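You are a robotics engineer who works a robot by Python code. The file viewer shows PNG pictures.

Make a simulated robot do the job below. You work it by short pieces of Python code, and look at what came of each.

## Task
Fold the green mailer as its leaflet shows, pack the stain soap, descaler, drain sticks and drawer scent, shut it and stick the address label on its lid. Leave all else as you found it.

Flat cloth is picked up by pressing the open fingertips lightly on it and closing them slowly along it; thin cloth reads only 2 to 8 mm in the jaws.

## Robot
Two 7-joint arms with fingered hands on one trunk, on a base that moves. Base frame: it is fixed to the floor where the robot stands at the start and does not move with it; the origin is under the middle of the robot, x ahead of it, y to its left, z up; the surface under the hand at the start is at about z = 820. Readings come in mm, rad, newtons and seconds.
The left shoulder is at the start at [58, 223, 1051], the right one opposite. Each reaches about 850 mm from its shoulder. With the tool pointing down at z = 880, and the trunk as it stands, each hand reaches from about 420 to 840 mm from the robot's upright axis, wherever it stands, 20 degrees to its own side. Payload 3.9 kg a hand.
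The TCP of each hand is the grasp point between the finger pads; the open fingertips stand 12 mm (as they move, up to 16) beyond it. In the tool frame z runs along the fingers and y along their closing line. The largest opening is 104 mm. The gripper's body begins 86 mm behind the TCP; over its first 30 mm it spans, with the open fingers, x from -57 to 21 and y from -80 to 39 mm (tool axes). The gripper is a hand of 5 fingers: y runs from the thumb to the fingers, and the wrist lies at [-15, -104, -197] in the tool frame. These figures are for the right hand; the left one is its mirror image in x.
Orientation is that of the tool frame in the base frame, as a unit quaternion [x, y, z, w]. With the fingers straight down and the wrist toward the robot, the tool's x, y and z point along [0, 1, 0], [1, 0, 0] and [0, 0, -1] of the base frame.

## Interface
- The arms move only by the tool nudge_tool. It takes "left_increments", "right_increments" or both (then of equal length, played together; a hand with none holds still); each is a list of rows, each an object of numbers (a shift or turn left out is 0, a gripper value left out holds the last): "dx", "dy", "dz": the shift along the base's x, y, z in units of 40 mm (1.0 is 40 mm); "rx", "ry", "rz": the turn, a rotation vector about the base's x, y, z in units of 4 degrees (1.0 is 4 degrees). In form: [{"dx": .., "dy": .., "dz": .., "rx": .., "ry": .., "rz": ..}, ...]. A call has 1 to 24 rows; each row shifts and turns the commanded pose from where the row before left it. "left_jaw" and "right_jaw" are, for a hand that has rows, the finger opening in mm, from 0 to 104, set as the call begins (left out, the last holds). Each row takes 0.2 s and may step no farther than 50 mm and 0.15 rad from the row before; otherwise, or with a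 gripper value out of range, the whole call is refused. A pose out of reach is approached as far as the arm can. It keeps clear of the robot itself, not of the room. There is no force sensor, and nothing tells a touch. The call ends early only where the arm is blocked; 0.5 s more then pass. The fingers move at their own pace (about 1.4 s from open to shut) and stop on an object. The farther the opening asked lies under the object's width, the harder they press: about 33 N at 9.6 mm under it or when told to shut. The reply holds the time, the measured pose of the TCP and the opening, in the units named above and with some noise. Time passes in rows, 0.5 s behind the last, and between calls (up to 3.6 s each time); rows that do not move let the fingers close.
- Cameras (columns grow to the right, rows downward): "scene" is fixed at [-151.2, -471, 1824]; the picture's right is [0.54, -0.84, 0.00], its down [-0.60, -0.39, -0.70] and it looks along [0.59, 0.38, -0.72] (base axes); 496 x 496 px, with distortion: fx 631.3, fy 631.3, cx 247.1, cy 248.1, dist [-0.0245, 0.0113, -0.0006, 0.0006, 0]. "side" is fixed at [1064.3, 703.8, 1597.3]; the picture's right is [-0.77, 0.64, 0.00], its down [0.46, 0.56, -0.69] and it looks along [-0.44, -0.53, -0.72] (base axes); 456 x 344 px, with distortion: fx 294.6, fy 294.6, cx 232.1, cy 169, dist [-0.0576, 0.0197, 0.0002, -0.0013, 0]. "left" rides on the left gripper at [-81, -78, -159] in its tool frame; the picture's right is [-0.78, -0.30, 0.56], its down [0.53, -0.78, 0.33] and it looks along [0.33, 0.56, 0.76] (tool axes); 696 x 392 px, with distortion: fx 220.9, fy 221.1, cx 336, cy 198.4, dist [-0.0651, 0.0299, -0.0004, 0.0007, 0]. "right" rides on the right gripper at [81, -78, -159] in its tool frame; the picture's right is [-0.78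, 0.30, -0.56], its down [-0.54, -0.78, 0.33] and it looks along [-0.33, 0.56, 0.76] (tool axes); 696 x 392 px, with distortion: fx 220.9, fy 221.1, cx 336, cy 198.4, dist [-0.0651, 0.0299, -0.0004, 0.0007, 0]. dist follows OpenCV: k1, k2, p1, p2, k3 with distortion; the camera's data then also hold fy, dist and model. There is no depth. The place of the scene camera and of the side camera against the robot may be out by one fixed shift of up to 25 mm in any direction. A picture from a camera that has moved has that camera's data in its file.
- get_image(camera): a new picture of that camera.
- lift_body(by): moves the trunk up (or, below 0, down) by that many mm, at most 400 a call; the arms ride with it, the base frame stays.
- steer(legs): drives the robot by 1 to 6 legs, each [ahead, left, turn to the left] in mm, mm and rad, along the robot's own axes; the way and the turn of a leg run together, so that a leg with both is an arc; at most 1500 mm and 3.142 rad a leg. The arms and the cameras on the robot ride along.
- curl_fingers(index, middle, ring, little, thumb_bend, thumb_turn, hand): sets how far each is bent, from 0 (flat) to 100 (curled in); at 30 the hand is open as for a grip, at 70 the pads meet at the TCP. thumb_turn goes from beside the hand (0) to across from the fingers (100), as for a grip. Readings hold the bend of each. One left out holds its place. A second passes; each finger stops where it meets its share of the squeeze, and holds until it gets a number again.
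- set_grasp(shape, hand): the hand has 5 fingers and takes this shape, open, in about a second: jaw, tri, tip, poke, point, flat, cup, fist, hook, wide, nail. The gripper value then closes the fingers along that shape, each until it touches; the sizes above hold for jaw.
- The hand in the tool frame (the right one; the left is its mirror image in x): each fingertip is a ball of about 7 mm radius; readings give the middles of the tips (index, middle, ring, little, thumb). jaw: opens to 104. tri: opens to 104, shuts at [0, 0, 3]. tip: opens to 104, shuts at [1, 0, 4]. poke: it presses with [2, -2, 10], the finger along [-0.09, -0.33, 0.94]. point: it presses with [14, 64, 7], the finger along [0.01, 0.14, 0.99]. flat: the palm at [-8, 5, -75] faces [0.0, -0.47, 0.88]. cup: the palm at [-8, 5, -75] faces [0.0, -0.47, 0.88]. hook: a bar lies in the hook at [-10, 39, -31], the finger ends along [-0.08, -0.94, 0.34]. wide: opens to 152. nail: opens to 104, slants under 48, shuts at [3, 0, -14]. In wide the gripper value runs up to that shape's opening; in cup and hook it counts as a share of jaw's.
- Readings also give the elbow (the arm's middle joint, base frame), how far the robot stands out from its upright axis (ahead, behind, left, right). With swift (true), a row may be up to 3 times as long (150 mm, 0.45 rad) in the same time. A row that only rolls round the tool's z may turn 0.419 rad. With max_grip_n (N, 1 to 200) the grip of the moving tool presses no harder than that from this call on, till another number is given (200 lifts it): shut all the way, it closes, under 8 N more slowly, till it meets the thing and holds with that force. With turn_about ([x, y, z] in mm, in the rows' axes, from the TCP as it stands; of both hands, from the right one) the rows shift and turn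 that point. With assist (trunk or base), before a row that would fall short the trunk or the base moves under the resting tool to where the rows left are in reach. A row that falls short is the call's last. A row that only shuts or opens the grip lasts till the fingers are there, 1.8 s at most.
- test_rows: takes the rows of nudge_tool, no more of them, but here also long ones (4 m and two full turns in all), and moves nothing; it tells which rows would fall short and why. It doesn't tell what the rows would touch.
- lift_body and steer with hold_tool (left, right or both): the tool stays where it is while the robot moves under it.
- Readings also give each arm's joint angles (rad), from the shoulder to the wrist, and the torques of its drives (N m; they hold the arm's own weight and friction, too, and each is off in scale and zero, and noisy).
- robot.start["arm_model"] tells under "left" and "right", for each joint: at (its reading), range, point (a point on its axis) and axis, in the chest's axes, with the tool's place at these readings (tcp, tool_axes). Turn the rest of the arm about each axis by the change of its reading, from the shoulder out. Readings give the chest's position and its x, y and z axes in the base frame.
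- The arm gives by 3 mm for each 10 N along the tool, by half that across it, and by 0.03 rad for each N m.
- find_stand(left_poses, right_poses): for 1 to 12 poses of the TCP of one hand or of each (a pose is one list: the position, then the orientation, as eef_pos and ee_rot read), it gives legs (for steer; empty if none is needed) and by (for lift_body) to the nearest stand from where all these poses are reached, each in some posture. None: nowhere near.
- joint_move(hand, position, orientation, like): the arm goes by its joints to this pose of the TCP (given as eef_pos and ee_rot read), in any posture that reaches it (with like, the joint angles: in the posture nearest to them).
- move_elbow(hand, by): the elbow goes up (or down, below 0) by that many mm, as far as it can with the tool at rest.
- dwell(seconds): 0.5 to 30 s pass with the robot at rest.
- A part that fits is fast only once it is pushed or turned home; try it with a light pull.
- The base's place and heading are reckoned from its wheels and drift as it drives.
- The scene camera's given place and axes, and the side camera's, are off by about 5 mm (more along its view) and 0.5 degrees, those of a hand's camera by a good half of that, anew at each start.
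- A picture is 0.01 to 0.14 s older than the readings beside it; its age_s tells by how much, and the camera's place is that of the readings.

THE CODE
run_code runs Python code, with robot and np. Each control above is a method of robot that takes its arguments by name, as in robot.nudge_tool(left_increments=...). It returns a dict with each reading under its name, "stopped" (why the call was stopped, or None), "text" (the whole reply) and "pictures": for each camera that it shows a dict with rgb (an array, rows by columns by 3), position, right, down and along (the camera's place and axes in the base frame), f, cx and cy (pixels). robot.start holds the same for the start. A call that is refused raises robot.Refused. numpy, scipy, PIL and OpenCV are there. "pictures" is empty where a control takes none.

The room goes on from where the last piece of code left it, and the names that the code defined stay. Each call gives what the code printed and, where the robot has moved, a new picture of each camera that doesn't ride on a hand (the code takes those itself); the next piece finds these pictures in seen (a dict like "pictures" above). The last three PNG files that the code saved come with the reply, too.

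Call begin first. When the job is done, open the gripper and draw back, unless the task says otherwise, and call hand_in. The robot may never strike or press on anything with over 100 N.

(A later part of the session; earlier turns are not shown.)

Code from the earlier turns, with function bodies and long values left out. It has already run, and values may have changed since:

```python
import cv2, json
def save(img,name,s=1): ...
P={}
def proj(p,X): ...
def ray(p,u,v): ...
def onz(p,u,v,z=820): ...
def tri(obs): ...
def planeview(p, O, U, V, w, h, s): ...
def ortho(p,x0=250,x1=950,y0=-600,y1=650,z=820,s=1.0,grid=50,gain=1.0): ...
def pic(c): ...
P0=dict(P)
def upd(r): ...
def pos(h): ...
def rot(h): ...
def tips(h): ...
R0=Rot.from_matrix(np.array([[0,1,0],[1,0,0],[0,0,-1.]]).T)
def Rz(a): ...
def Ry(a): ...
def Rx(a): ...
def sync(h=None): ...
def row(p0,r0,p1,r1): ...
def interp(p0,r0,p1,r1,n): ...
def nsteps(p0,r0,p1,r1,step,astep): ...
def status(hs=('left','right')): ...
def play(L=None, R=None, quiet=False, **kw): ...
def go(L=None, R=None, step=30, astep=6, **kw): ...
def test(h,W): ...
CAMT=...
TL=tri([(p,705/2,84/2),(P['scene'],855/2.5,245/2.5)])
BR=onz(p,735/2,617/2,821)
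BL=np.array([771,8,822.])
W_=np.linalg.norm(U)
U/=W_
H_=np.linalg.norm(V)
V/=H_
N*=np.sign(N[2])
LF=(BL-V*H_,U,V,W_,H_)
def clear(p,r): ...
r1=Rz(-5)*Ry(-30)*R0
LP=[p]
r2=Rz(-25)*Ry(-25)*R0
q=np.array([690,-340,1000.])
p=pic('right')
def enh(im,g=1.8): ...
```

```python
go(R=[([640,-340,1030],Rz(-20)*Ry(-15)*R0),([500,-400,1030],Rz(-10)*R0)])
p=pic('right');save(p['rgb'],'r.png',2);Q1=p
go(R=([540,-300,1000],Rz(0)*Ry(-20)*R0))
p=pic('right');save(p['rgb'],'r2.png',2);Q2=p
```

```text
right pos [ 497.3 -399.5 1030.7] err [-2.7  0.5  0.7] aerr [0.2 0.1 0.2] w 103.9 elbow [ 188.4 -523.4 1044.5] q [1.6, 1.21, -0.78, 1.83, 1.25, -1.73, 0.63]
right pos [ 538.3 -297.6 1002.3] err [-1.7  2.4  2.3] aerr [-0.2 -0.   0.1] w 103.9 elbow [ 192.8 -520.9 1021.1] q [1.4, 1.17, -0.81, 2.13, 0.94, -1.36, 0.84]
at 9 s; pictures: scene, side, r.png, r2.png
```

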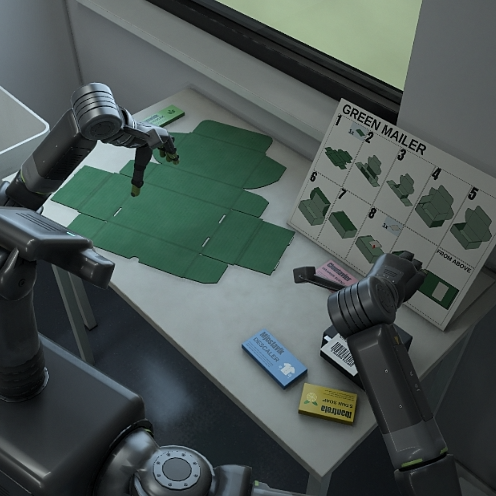

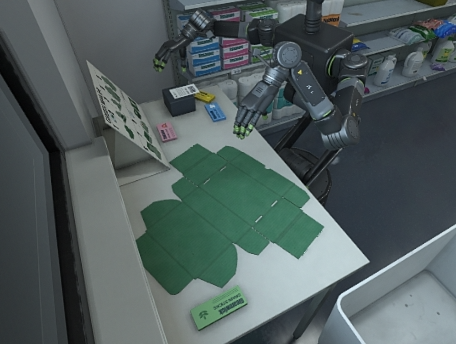

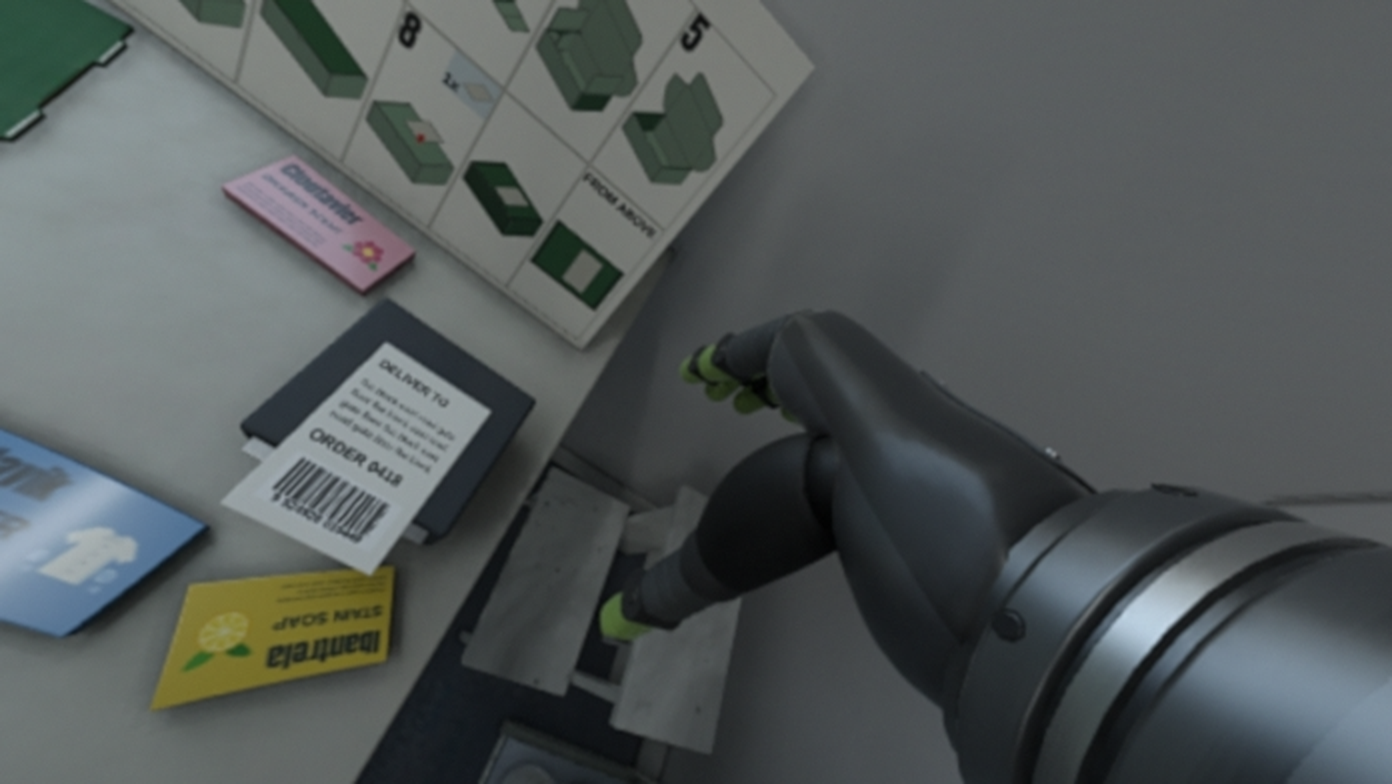

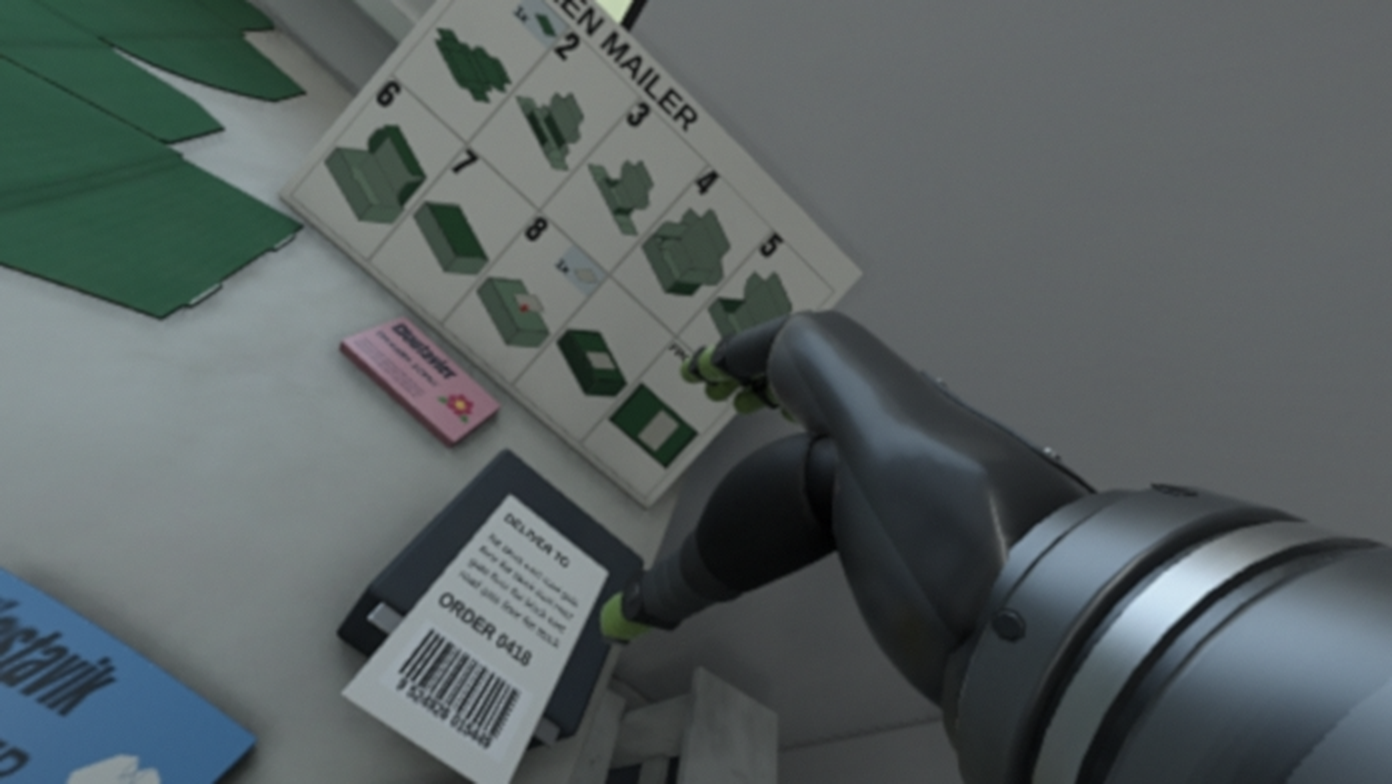

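```python
def T2(a,b,pa=Q1,pb=Q2): 
    X,e=tri([(pa,a[0]/2,a[1]/2),(pb,b[0]/2,b[1]/2)]);return X,np.abs(e).max()
for n,a,b in [('lab FL',(386,342),(509,494)),('lab FR',(491,410),(608,573)),('lab NL',(222,500),(342,692)),
  ('pink NL',(222,189),(340,344)),('pink FL',(291,156),(402,317)),('pink FR',(414,253),(499,408)),('pink NR',(364,289),(452,441)),
  ('disp FL',(388,298),(507,450)),('disp FR',(536,402),(644,561)),('blue FR',(209,526),(254,738))]: print(n,*T2(a,b))
go(L=([620,400,1040],Rz(0)*R0),R=([640,-30,1040],Rz(0)*Ry(-10)*R0))
A1=pic('left');A2=pic('right')
save(A1['rgb'],'l.png',2);save(A2['rgb'],'r.png',2)
save(ortho(A2,450,1100,-80,600,822,1.6,gain=1.5),'o.png')
```

```text
lab FL [ 567.  -259.9  899.1] 0.4
lab FR [ 549.6 -333.4  900.5] 0.3
lab NL [ 457.8 -234.5  896.6] 0.2
pink NL [ 657.2 -114.8  832.5] 0.2
pink FL [ 707.2 -130.7  839.3] 0.6
pink FR [ 680.2 -233.6  835.4] 0.3
pink NR [ 632.6 -217.1  829.5] 0.3
disp FL [ 597.6 -247.5  895.4] 0.1
disp FR [ 569.5 -359.5  898. ] 0.5
blue FR [ 449.2 -218.9  825. ] 1.2
left pos [ 618.5  399.5 1041.3] err [-1.5 -0.5  1.3] aerr [-0.1  0.1  0. ] w 103.8 elbow [ 285.7  456.5 1043.2] q [1.64, 0.83, -0.68, 1.29, 1.03, -1.69, 0.2]
right pos [ 639.7  -28.8 1039.5] err [-0.3  1.2 -0.5] aerr [-0.2  0.3 -0.1] w 103.9 elbow [ 381.6 -281.3 1068.8] q [1.77, 0.23, -1.06, 1.41, 0.78, -1.66, 0.94]
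at 12 s; pictures: scene, side, l.png, r.png, o.png
```

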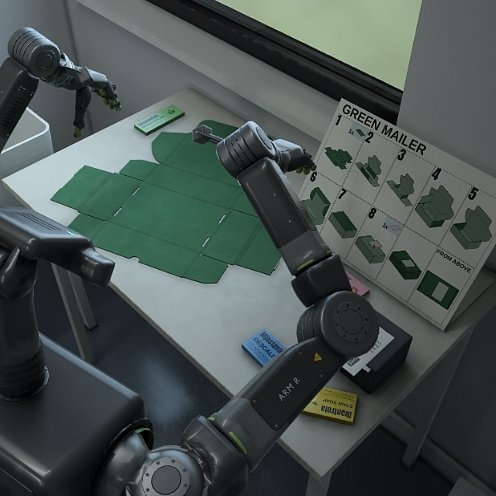

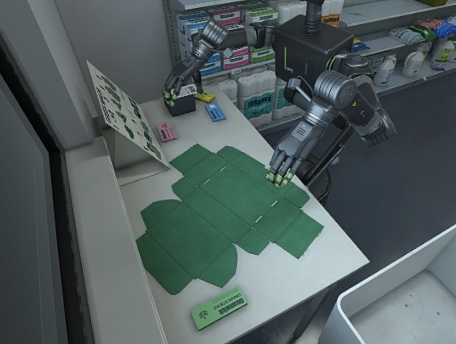

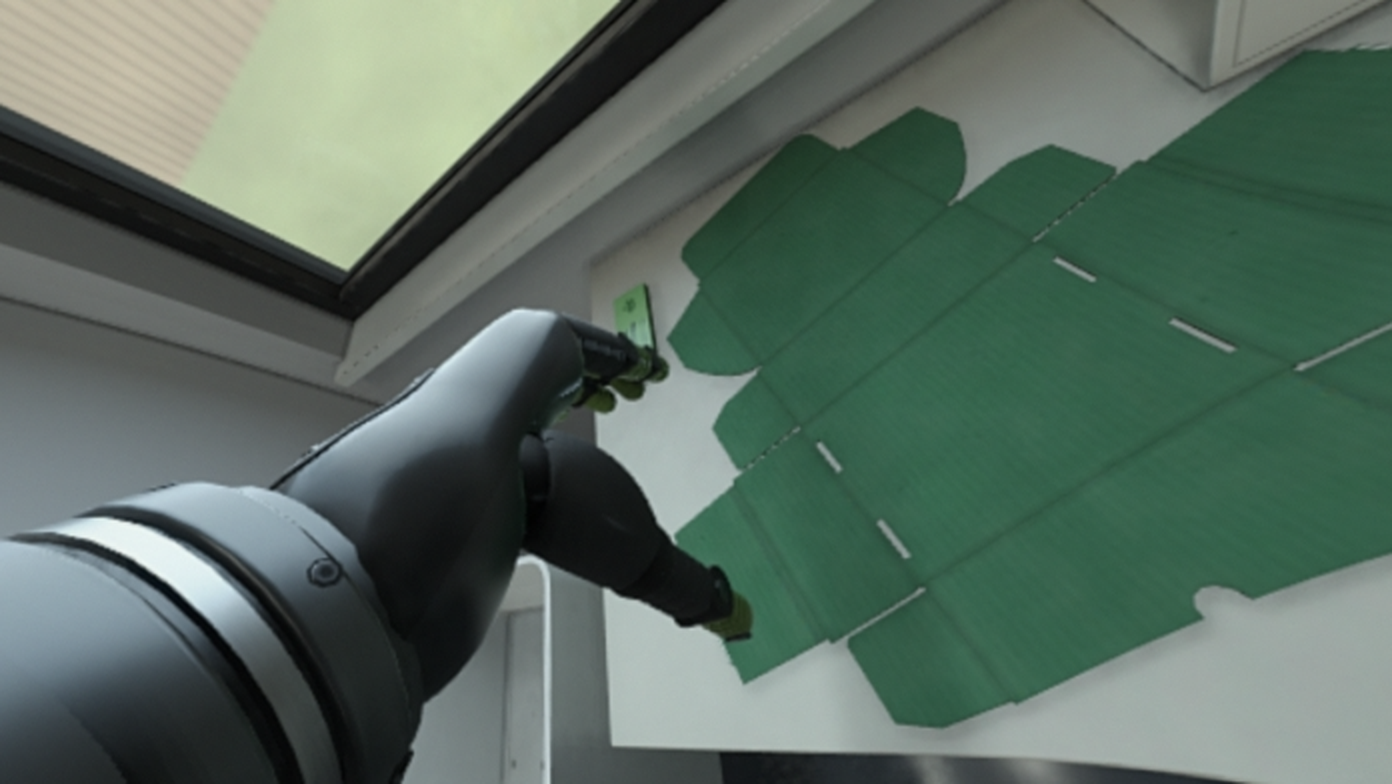

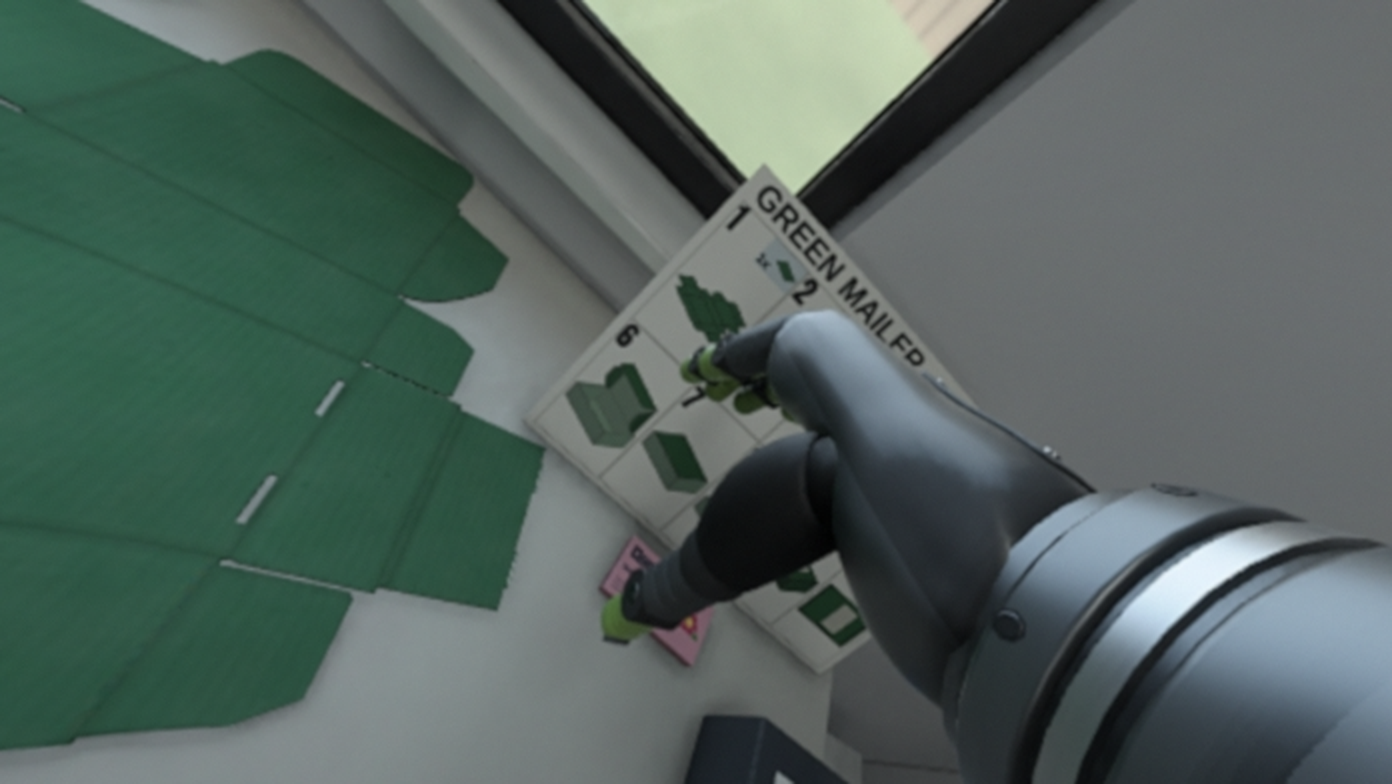

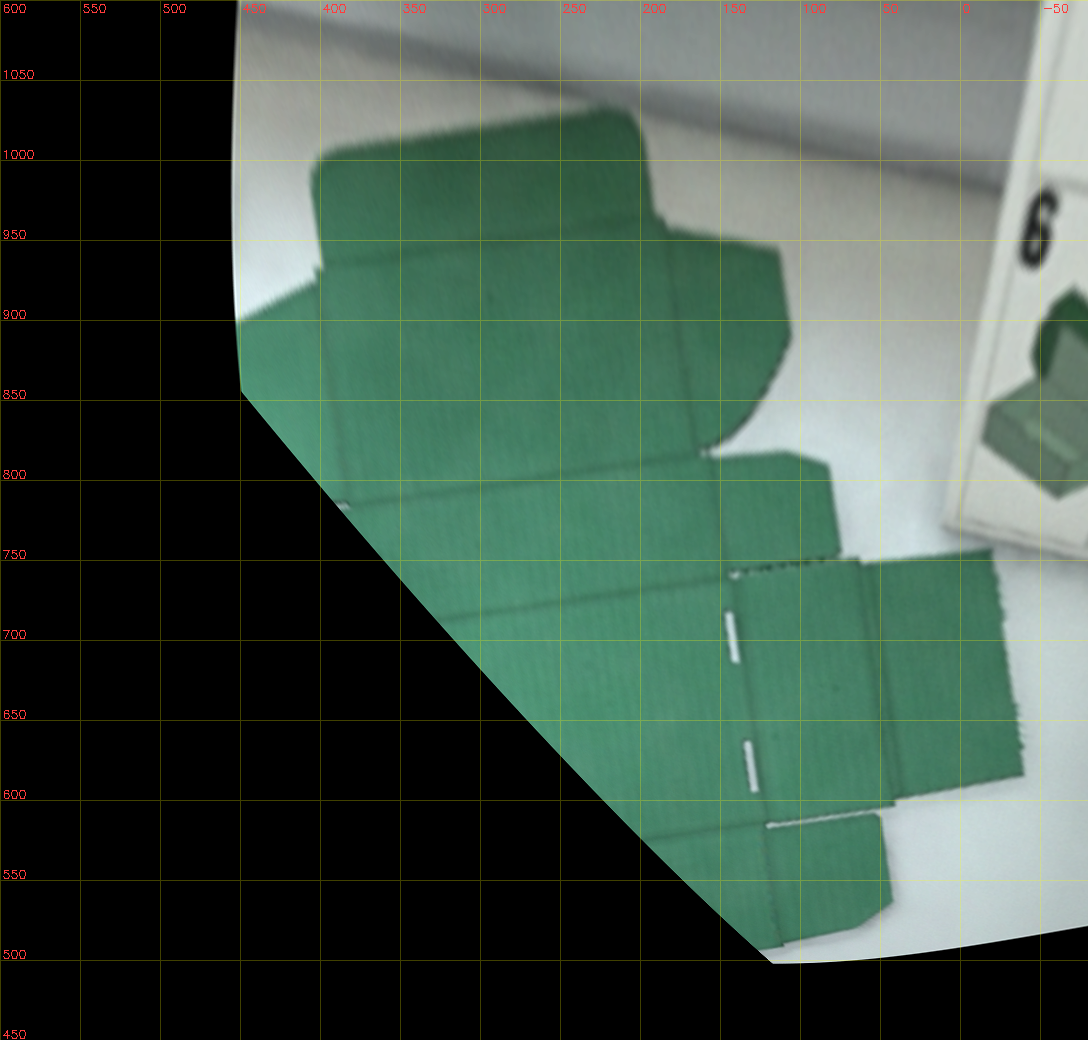

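```python
L0=P0['left'];RR0=P0['right']
def TT(*o):
    X,e=tri([(p,u/2,v/2) for p,u,v in o]);return X,round(float(np.abs(e).max()),1)
pts={
'slotR far-end':[(A1,1056,260),(A2,341,382)],
'slotR near-end':[(A1,1233,349),(A2,241,522)],
'floor FR':[(A1,1036,240),(A2,363,364)],
'floor NR':[(A1,1297,369),(A2,221,563),(L0,888,446)],
'floor NL':[(A1,923,590)],
'earNR a':[(A2,352,596),(L0,971,393),(RR0,331,315)],
'earNR b':[(A2,305,698),(L0,1034,447),(RR0,296,363)],
'front R top':[(A2,76,742),(L0,959,531),(RR0,166,339)],
'notch L':[(A1,1200,619),(L0,809,627)],
'notch R':[(A1,1253,599),(L0,835,612)],
'front L top':[(A1,1016,704),(L0,705,692)],
'earNL b':[(A1,896,723),(L0,636,709)],
'earNL a':[(A1,848,643),(L0,616,649)],
'innerL near':[(A1,745,684),(L0,550,677)],
'innerR near':[(A2,498,609),(L0,1069,297),(RR0,444,349)],
'innerR far':[(A2,544,449),(L0,921,209),(RR0,498,251)],
'earFR b':[(A1,1052,145),(A2,473,351),(L0,800,246)],
'dustR tip':[(A1,918,107),(A2,508,259),(L0,727,198)],
}
for k,o in pts.items():
    if len(o)>1: print(k,*TT(*o))
save(ortho(A1,450,1100,-80,650,822,1.6,gain=1.3),'o.png')
```

```text
slotR far-end [715.6 143.5 824.4] 0.0
slotR near-end [605.8 127.1 824.6] 0.4
floor FR [738.3 141.4 825. ] 0.2
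floor NR [583.6 119.5 823.6] 0.9
earNR a [590.   50.  820.6] 0.8
earNR b [537.3  41.3 822.8] 0.9
front R top [509.7 110.1 820.7] 1.0
notch L [490.8 238.5 821. ] 0.1
notch R [493.6 215.  821.2] 0.2
front L top [475.4 343.4 821.2] 0.1
earNL b [482.1 416.9 821.4] 0.9
earNL a [534.9 423.1 822.9] 1.3
innerL near [534.8 515.2 824.3] 0.5
innerR near [616.4 -40.  822.6] 1.3
innerR far [756.  -19.2 821.4] 0.2
earFR b [803.7  81.4 827. ] 0.7
dustR tip [936.1 112.  827.8] 0.6
at 12 s; pictures: o.png
```

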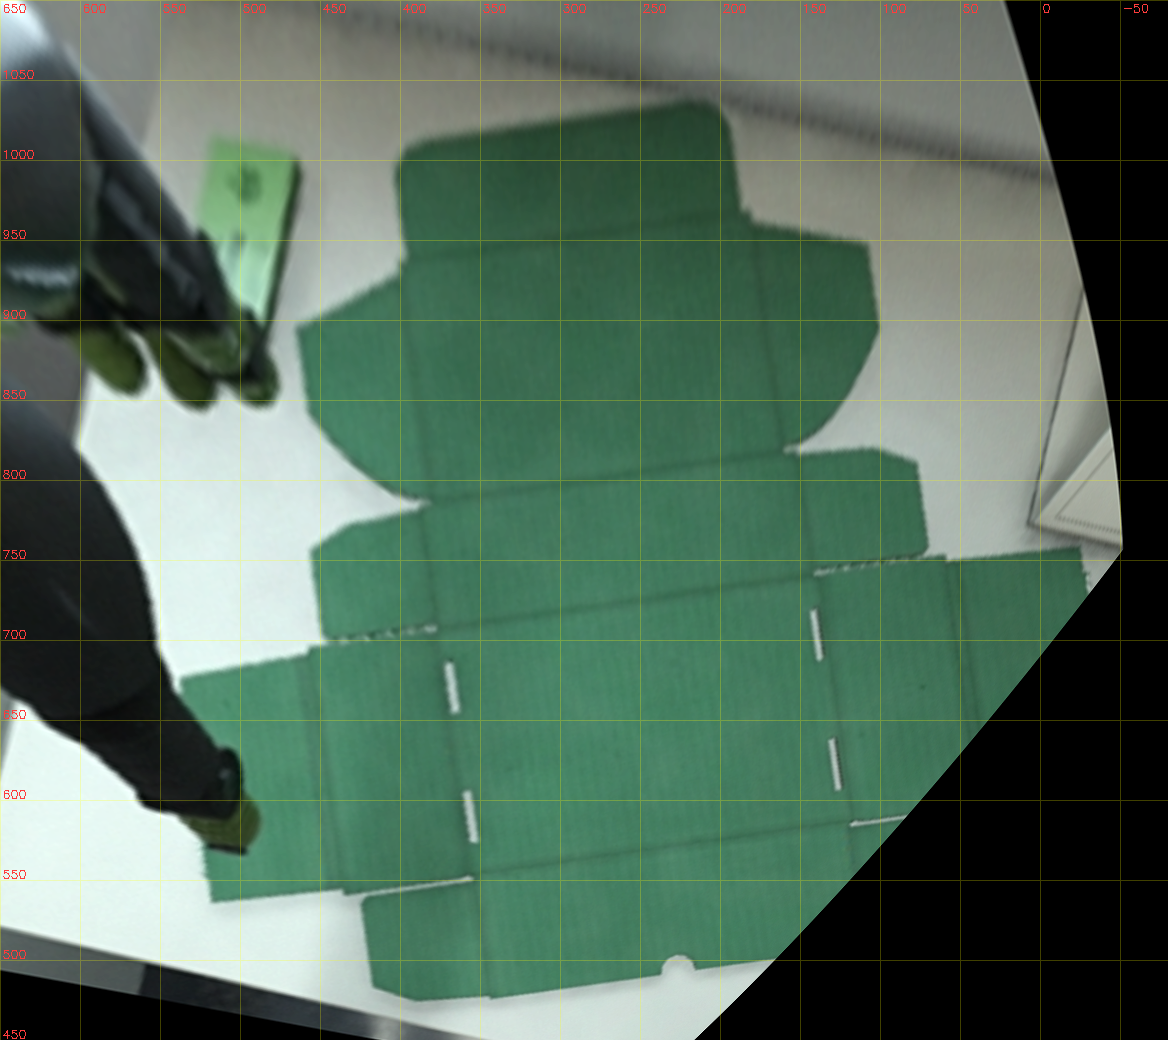

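```python
BX=dict(c=np.array([646,249,820.]),yaw=8.1)
def B(a,b,z=0,bx=None):
    bx=bx or BX; return bx['c']+Rz(bx['yaw']).apply([a,b,z])
def toB(X,bx=None):
    bx=bx or BX; return Rz(-bx['yaw']).apply(np.asarray(X)-bx['c'])
def bview(p,a0=-180,a1=400,b0=-300,b1=300,z=2,s=2.0,grid=20,gain=1.3,lab=True):
    Rb=Rz(BX['yaw'])
    im=planeview(p,B(a1,b1,z),Rb.apply([0,-1,0]),Rb.apply([-1,0,0]),b1-b0,a1-a0,s)
    im=enh(im,gain)
    if grid:
        ov=im.copy()
        xs=range(int(np.ceil(a0/grid)*grid),int(a1)+1,grid);ys=range(int(np.ceil(b0/grid)*grid),int(b1)+1,grid)
        for x in xs: j=int(round((a1-x)*s)); cv2.line(ov,(0,j),(im.shape[1],j),(255,255,0),1)
        for y in ys: i=int(round((b1-y)*s)); cv2.line(ov,(i,0),(i,im.shape[0]),(255,255,0),1)
        im=cv2.addWeighted(ov,0.15,im,0.85,0)
        for x in xs: j=int(round((a1-x)*s)); cv2.putText(im,str(x),(2,j-2),0,0.35,(255,60,60),1)
        for y in ys: i=int(round((b1-y)*s)); cv2.putText(im,str(y),(i+1,12),0,0.33,(255,60,60),1)
    return im
save(bview(A1,s=2.2),'o.png');save(bview(A2,b1=100,s=2.2,gain=1.6),'o2.png')
print('sill corner',TT((A1,337,384),(L0,284,411)),TT((A1,352,321),(L0,304,354)))
print('table corners',onz(A1,611/2,745/2),onz(A1,591/2,265/2),onz(A1,1300/2,778/2))
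```

```text
sill corner (array([1172.6, 1040.2,  953.8]), 0.1) (array([1327.5, 1025.5,  949.9]), 0.5)
table corners [526.  671.9 820. ] [1115.4  534.5  820. ] [433.  257.9 820. ]
at 12 s; pictures: o.png, o2.png
```

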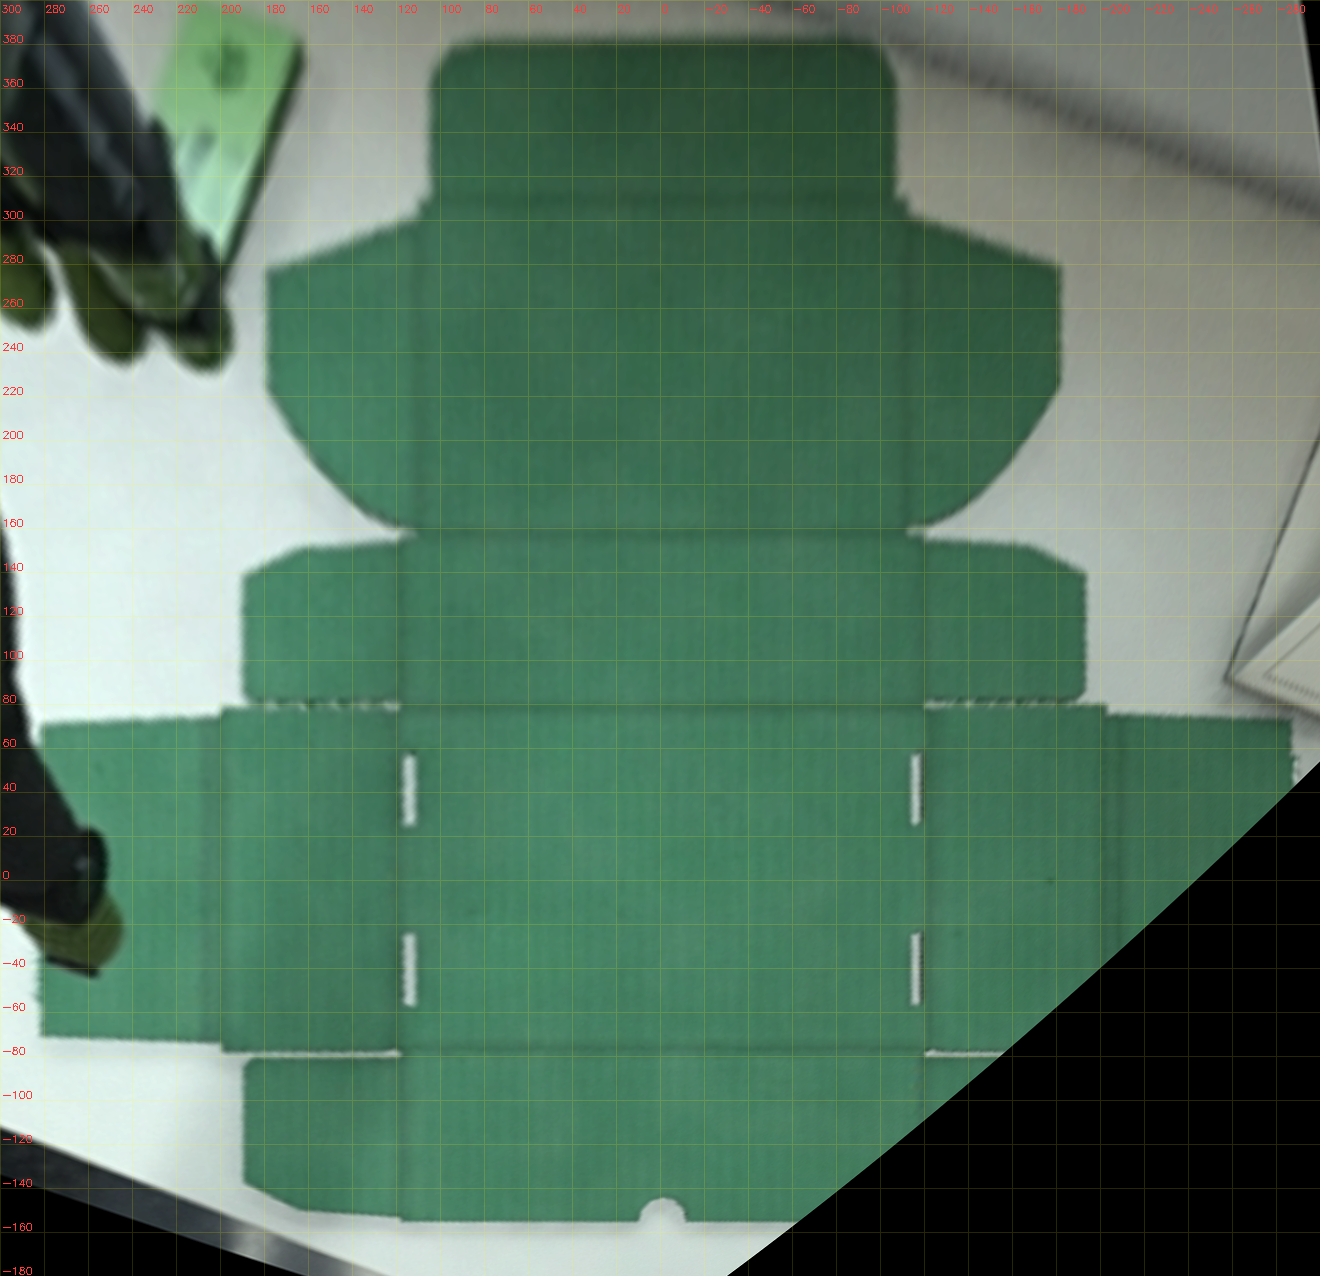

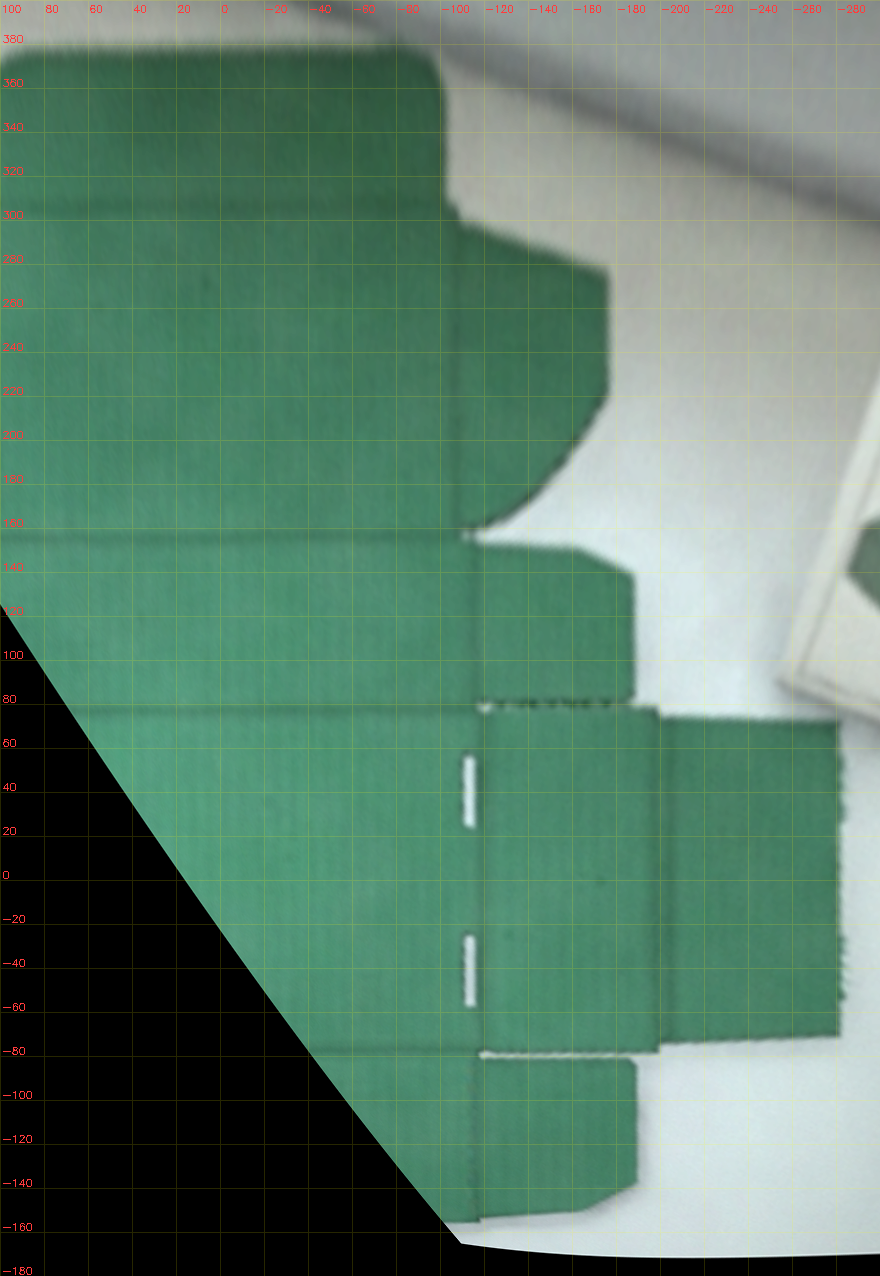

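```python
go(L=([520,300,1020],R0),R=([520,-150,1020],R0),quiet=True)
r=upd(robot.steer(legs=[[0,155,0],[0,0,0.143]]));print(r['text']);sync()
A3=pic('left');A4=pic('right')
save(bview(A3,s=1.6),'o.png');save(bview(A4,s=1.6,gain=1.6),'o2.png')
```

```text
time: 15.8
left_eef_pos: [473.7, 521.7, 1023.1]
left_ee_rot: [0.657, 0.754, 0.0, 0.0]
left_grip_width: 103.8
left_shape: jaw
left_bend: [30.0, 30.0, 30.0, 30.0, 30.0, 97.0]
left_fingertips: [[-5.5, 58.1, 3.1], [11.4, 59.8, 4.3], [28.3, 59.8, -0.3], [43.0, 56.9, -19.1], [0.0, -58.0, 2.4]]
left_joint angles: [1.536, 0.962, -0.709, 1.883, 1.173, -1.803, 0.672]
left_joint torques: [12.29, 0.61, 3.6, -0.61, -0.48, 0.77, -0.1]
left_elbow: [187.2, 669.4, 1025.1]
right_eef_pos: [533.6, 77.5, 1022.0]
right_ee_rot: [0.657, 0.754, -0.001, 0.002]
right_grip_width: 103.9
right_shape: jaw
right_bend: [30.0, 30.0, 30.0, 30.0, 30.0, 97.0]
right_fingertips: [[6.6, 58.9, 3.7], [-11.1, 58.3, 4.1], [-28.0, 58.7, 0.5], [-43.5, 57.0, -19.3], [-0.1, -59.1, 2.3]]
right_joint angles: [1.819, 0.689, -1.105, 1.918, 1.187, -1.785, 1.084]
right_joint torques: [16.46, -1.59, 6.64, -0.28, -0.82, 0.78, -0.1]
right_elbow: [372.0, -215.9, 1082.1]
trunk travel left (down, up): [-175.0, 216.0]
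robot x, y, heading: [-1.8, 156.3, 0.136]
stands out: [594.0, 423.0, 564.0, 492.0]
chest position: [19.6, 155.4, 1057.2]
chest axes: [[0.9764, 0.1356, -0.1679], [-0.1375, 0.9905, 0.0002], [0.1663, 0.0229, 0.9858]]
at 16 s; pictures: scene, side, o.png, o2.png
```

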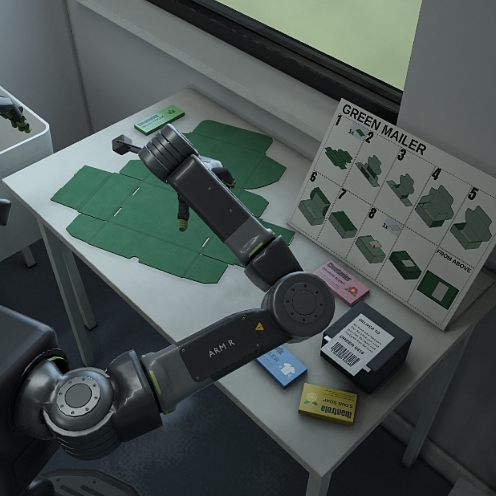

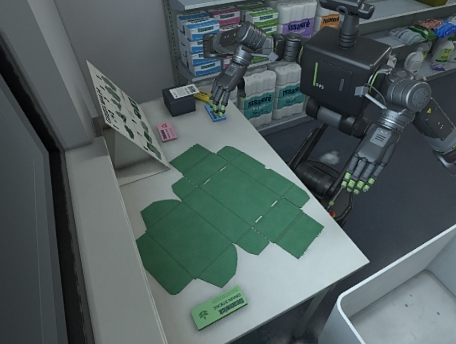

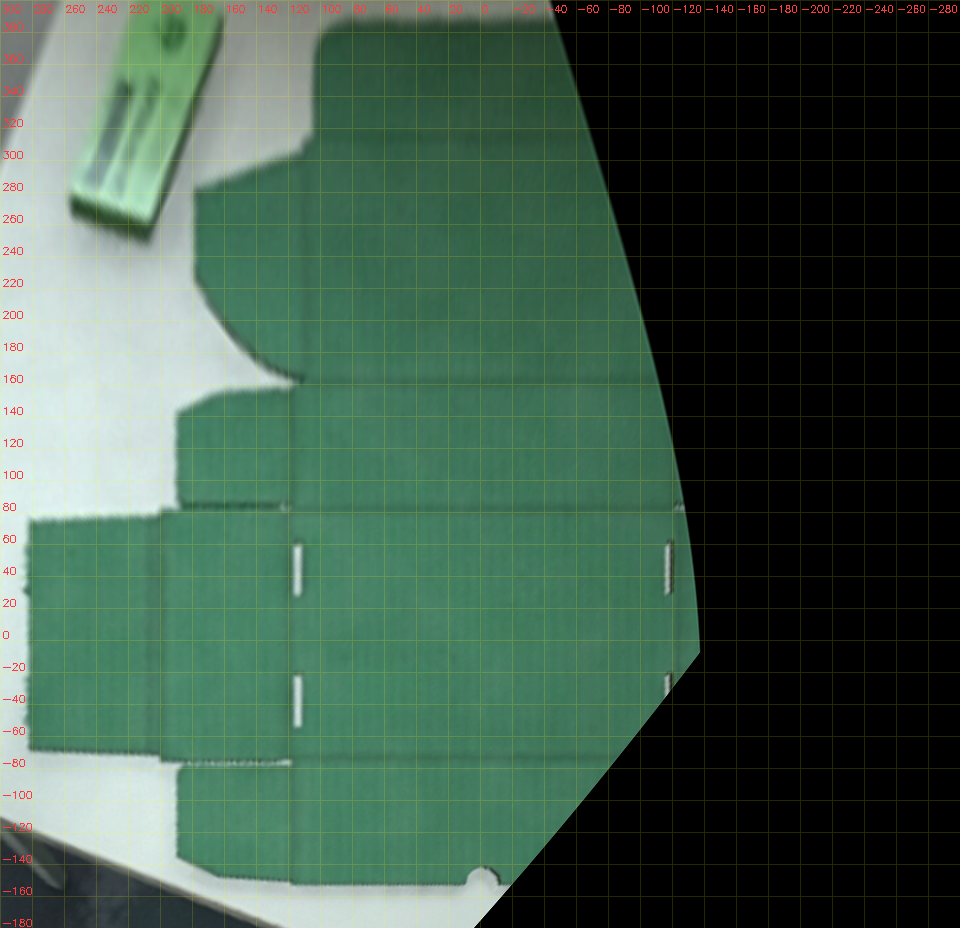

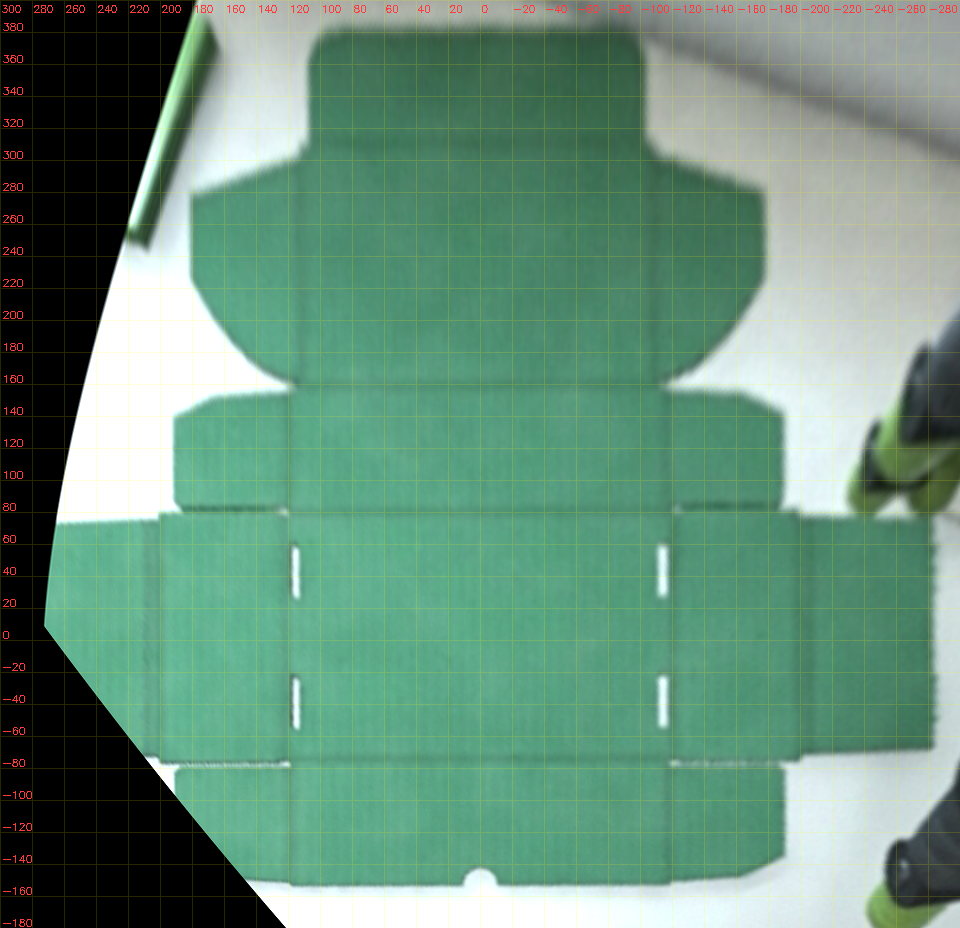

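```python
BX['c']=B(3,0,0)
RB=Rz(8.1)
go(L=([640,400,900],Rz(-60)*Ry(-10)*R0),R=([600,150,1000],RB*R0))
SH={};ims=[]
def crop(p,X,half,s):
    u,v=proj(p,X);im=cv2.warpAffine(p['rgb'],np.array([[s,0,s*(half-u)],[0,s,s*(half-v)]]),(int(2*half*s),int(2*half*s)),flags=cv2.INTER_CUBIC);return im
def look(p,X,fov=40,n=500,up=(0,0,1),gain=1.0):
    # virtual pinhole view centred on X
    d=np.asarray(X,float)-p['position'];D=np.linalg.norm(d);d/=D
    r=np.cross(d,up);r/=np.linalg.norm(r);dn=np.cross(d,r)
    w=2*D*np.tan(np.radians(fov/2))
    return enh(planeview(p,np.asarray(X,float)-r*w/2-dn*w/2,r,dn,w,w,(n+0.01)/w),gain)
for s in ['jaw','nail','point','flat','poke','hook']:
    r=upd(robot.set_grasp(shape=s,hand='right'));SH[s]=(r['right_bend'],r['right_fingertips']);print(s,SH[s])
    ims.append(look(pic('left'),pos('right')+[0,0,60],50,460,gain=1.4))
save(np.vstack([np.hstack(ims[:3]),np.hstack(ims[3:])]),'h.png')
```

```text
left pos [638.9 400.6 899.7] err [-1.1  0.6 -0.3] aerr [-0.1  0.3  0. ] w 103.8 elbow [295.6 550.1 974.9] q [1.44, 0.45, -0.73, 0.99, 1.53, -1.41, -0.83]
right pos [ 599.1  150.4 1001.4] err [-0.9  0.4  1.4] aerr [-0.2  0.1 -0.2] w 103.9 elbow [ 401.2 -144.2 1079.3] q [1.8, 0.45, -1.18, 1.6, 1.05, -1.68, 1.02]
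jaw ([30.0, 30.0, 30.0, 30.0, 30.0, 97.0], [[6.6, 58.9, 3.7], [-11.1, 58.3, 4.1], [-28.0, 58.7, 0.5], [-43.5, 57.0, -19.3], [-0.1, -59.1, 2.3]])
nail ([31.0, 92.0, 93.0, 93.0, 30.0, 97.0], [[1.8, 58.3, 3.7], [-8.8, -3.0, -46.4], [-25.5, -7.5, -53.7], [-37.2, -9.7, -57.2], [-0.1, -59.1, 2.3]])
point ([26.0, 97.0, 96.0, 97.0, 100.0, 63.0], [[13.7, 64.1, 1.3], [-10.1, -7.3, -52.5], [-25.3, -11.3, -57.4], [-38.6, -10.2, -62.1], [18.5, 33.4, -27.1]])
flat ([2.0, 3.0, 9.0, 16.0, 34.0, 23.0], [[11.7, 93.3, -20.3], [-10.6, 100.8, -12.7], [-32.1, 88.2, -14.8], [-55.0, 66.3, -28.3], [42.8, 55.3, -48.6]])
poke ([70.0, 91.0, 91.0, 92.0, 100.0, 89.0], [[2.2, 1.2, 3.4], [-8.5, -3.3, -43.7], [-25.0, -6.7, -49.0], [-37.8, -8.2, -56.8], [13.9, 2.0, -36.0]])
hook ([57.0, 49.0, 57.0, 63.0, 77.0, 15.0], [[8.4, 34.9, -14.6], [-9.9, 40.1, -7.3], [-27.8, 31.6, -15.6], [-47.9, 25.3, -27.3], [48.5, 50.1, -42.9]])
at 26 s; pictures: scene, side, h.png
```

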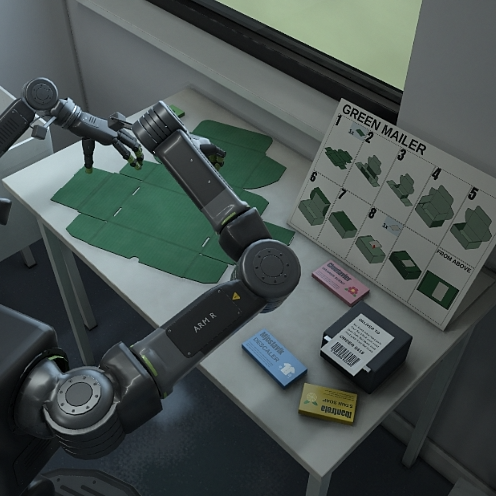

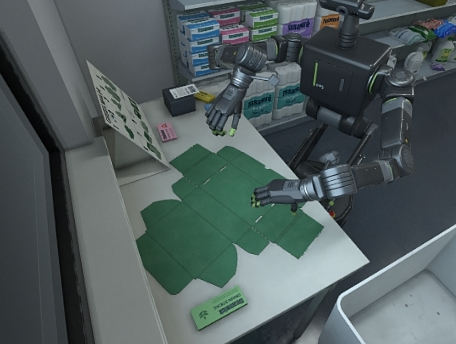

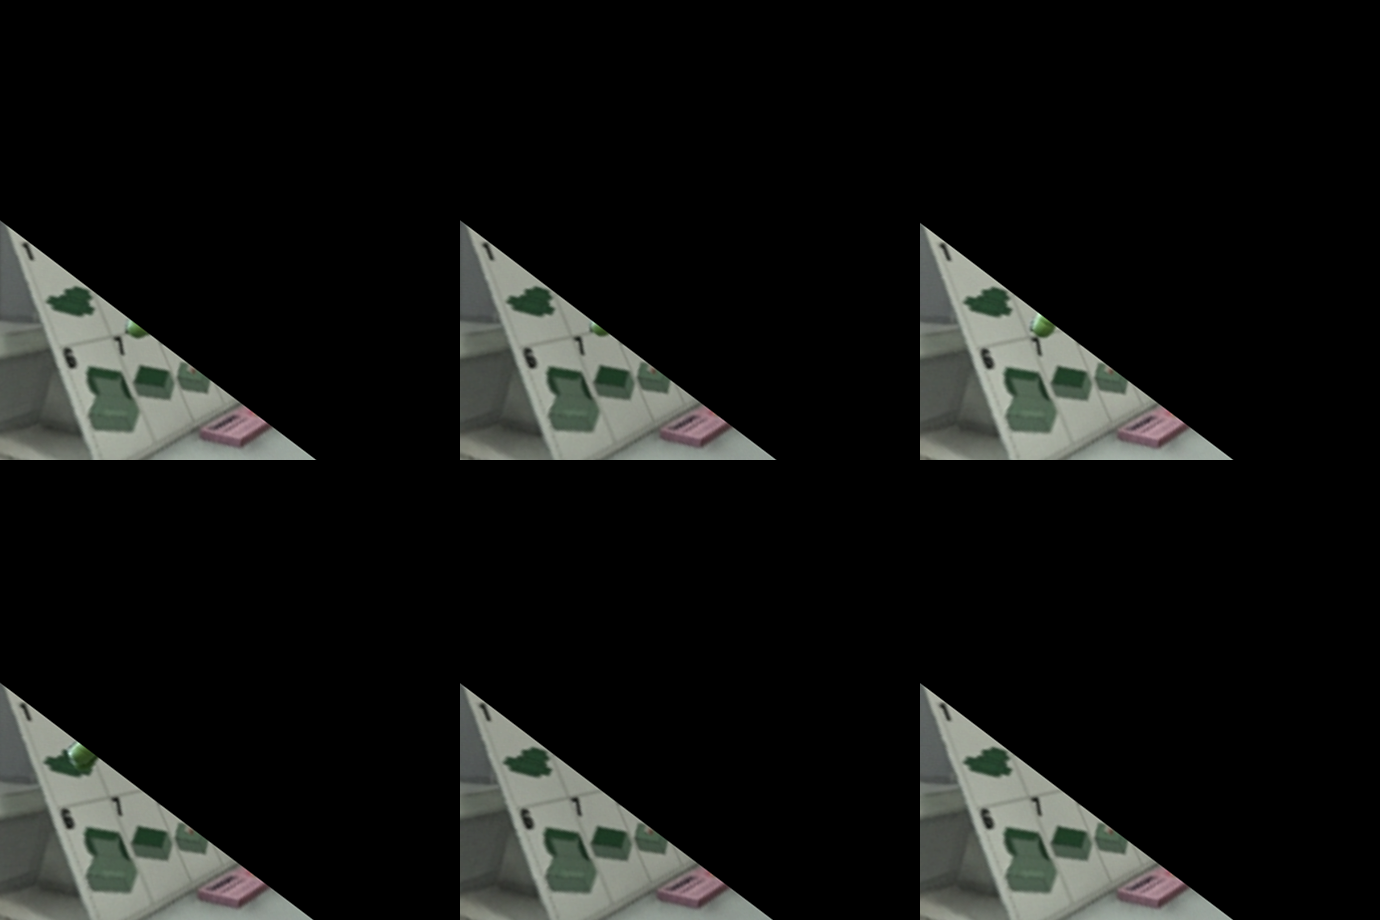

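```python
go(L=([680,290,900],Rz(-75)*Ry(-40)*R0),R=([600,150,880],RB*R0))
ims=[]
for s in ['jaw','nail','point','flat','poke','hook']:
    r=upd(robot.set_grasp(shape=s,hand='right'))
    p=pic('left');ims.append(look(p,pos('right')+[0,0,60],45,460,gain=1.4))
save(np.vstack([np.hstack(ims[:3]),np.hstack(ims[3:])]),'h.png');save(p['rgb'],'l.png',2)
```

```text
left pos [679.1 289.5 898.2] err [-0.9 -0.5 -1.8] aerr [-0.   0.2 -0. ] w 103.8 elbow [335.9 460.8 978.6] q [1.45, 0.14, -0.48, 0.43, 1.82, -1.41, -1.44]
right pos [600.9 149.2 879.6] err [ 0.9 -0.8 -0.4] aerr [-0.2 -0.1 -0.4] w 40.0 elbow [ 398.9 -162.1 1012.5] q [1.59, 0.5, -1.28, 1.7, 0.87, -1.52, 1.11]
at 35 s; pictures: scene, side, h.png, l.png
```

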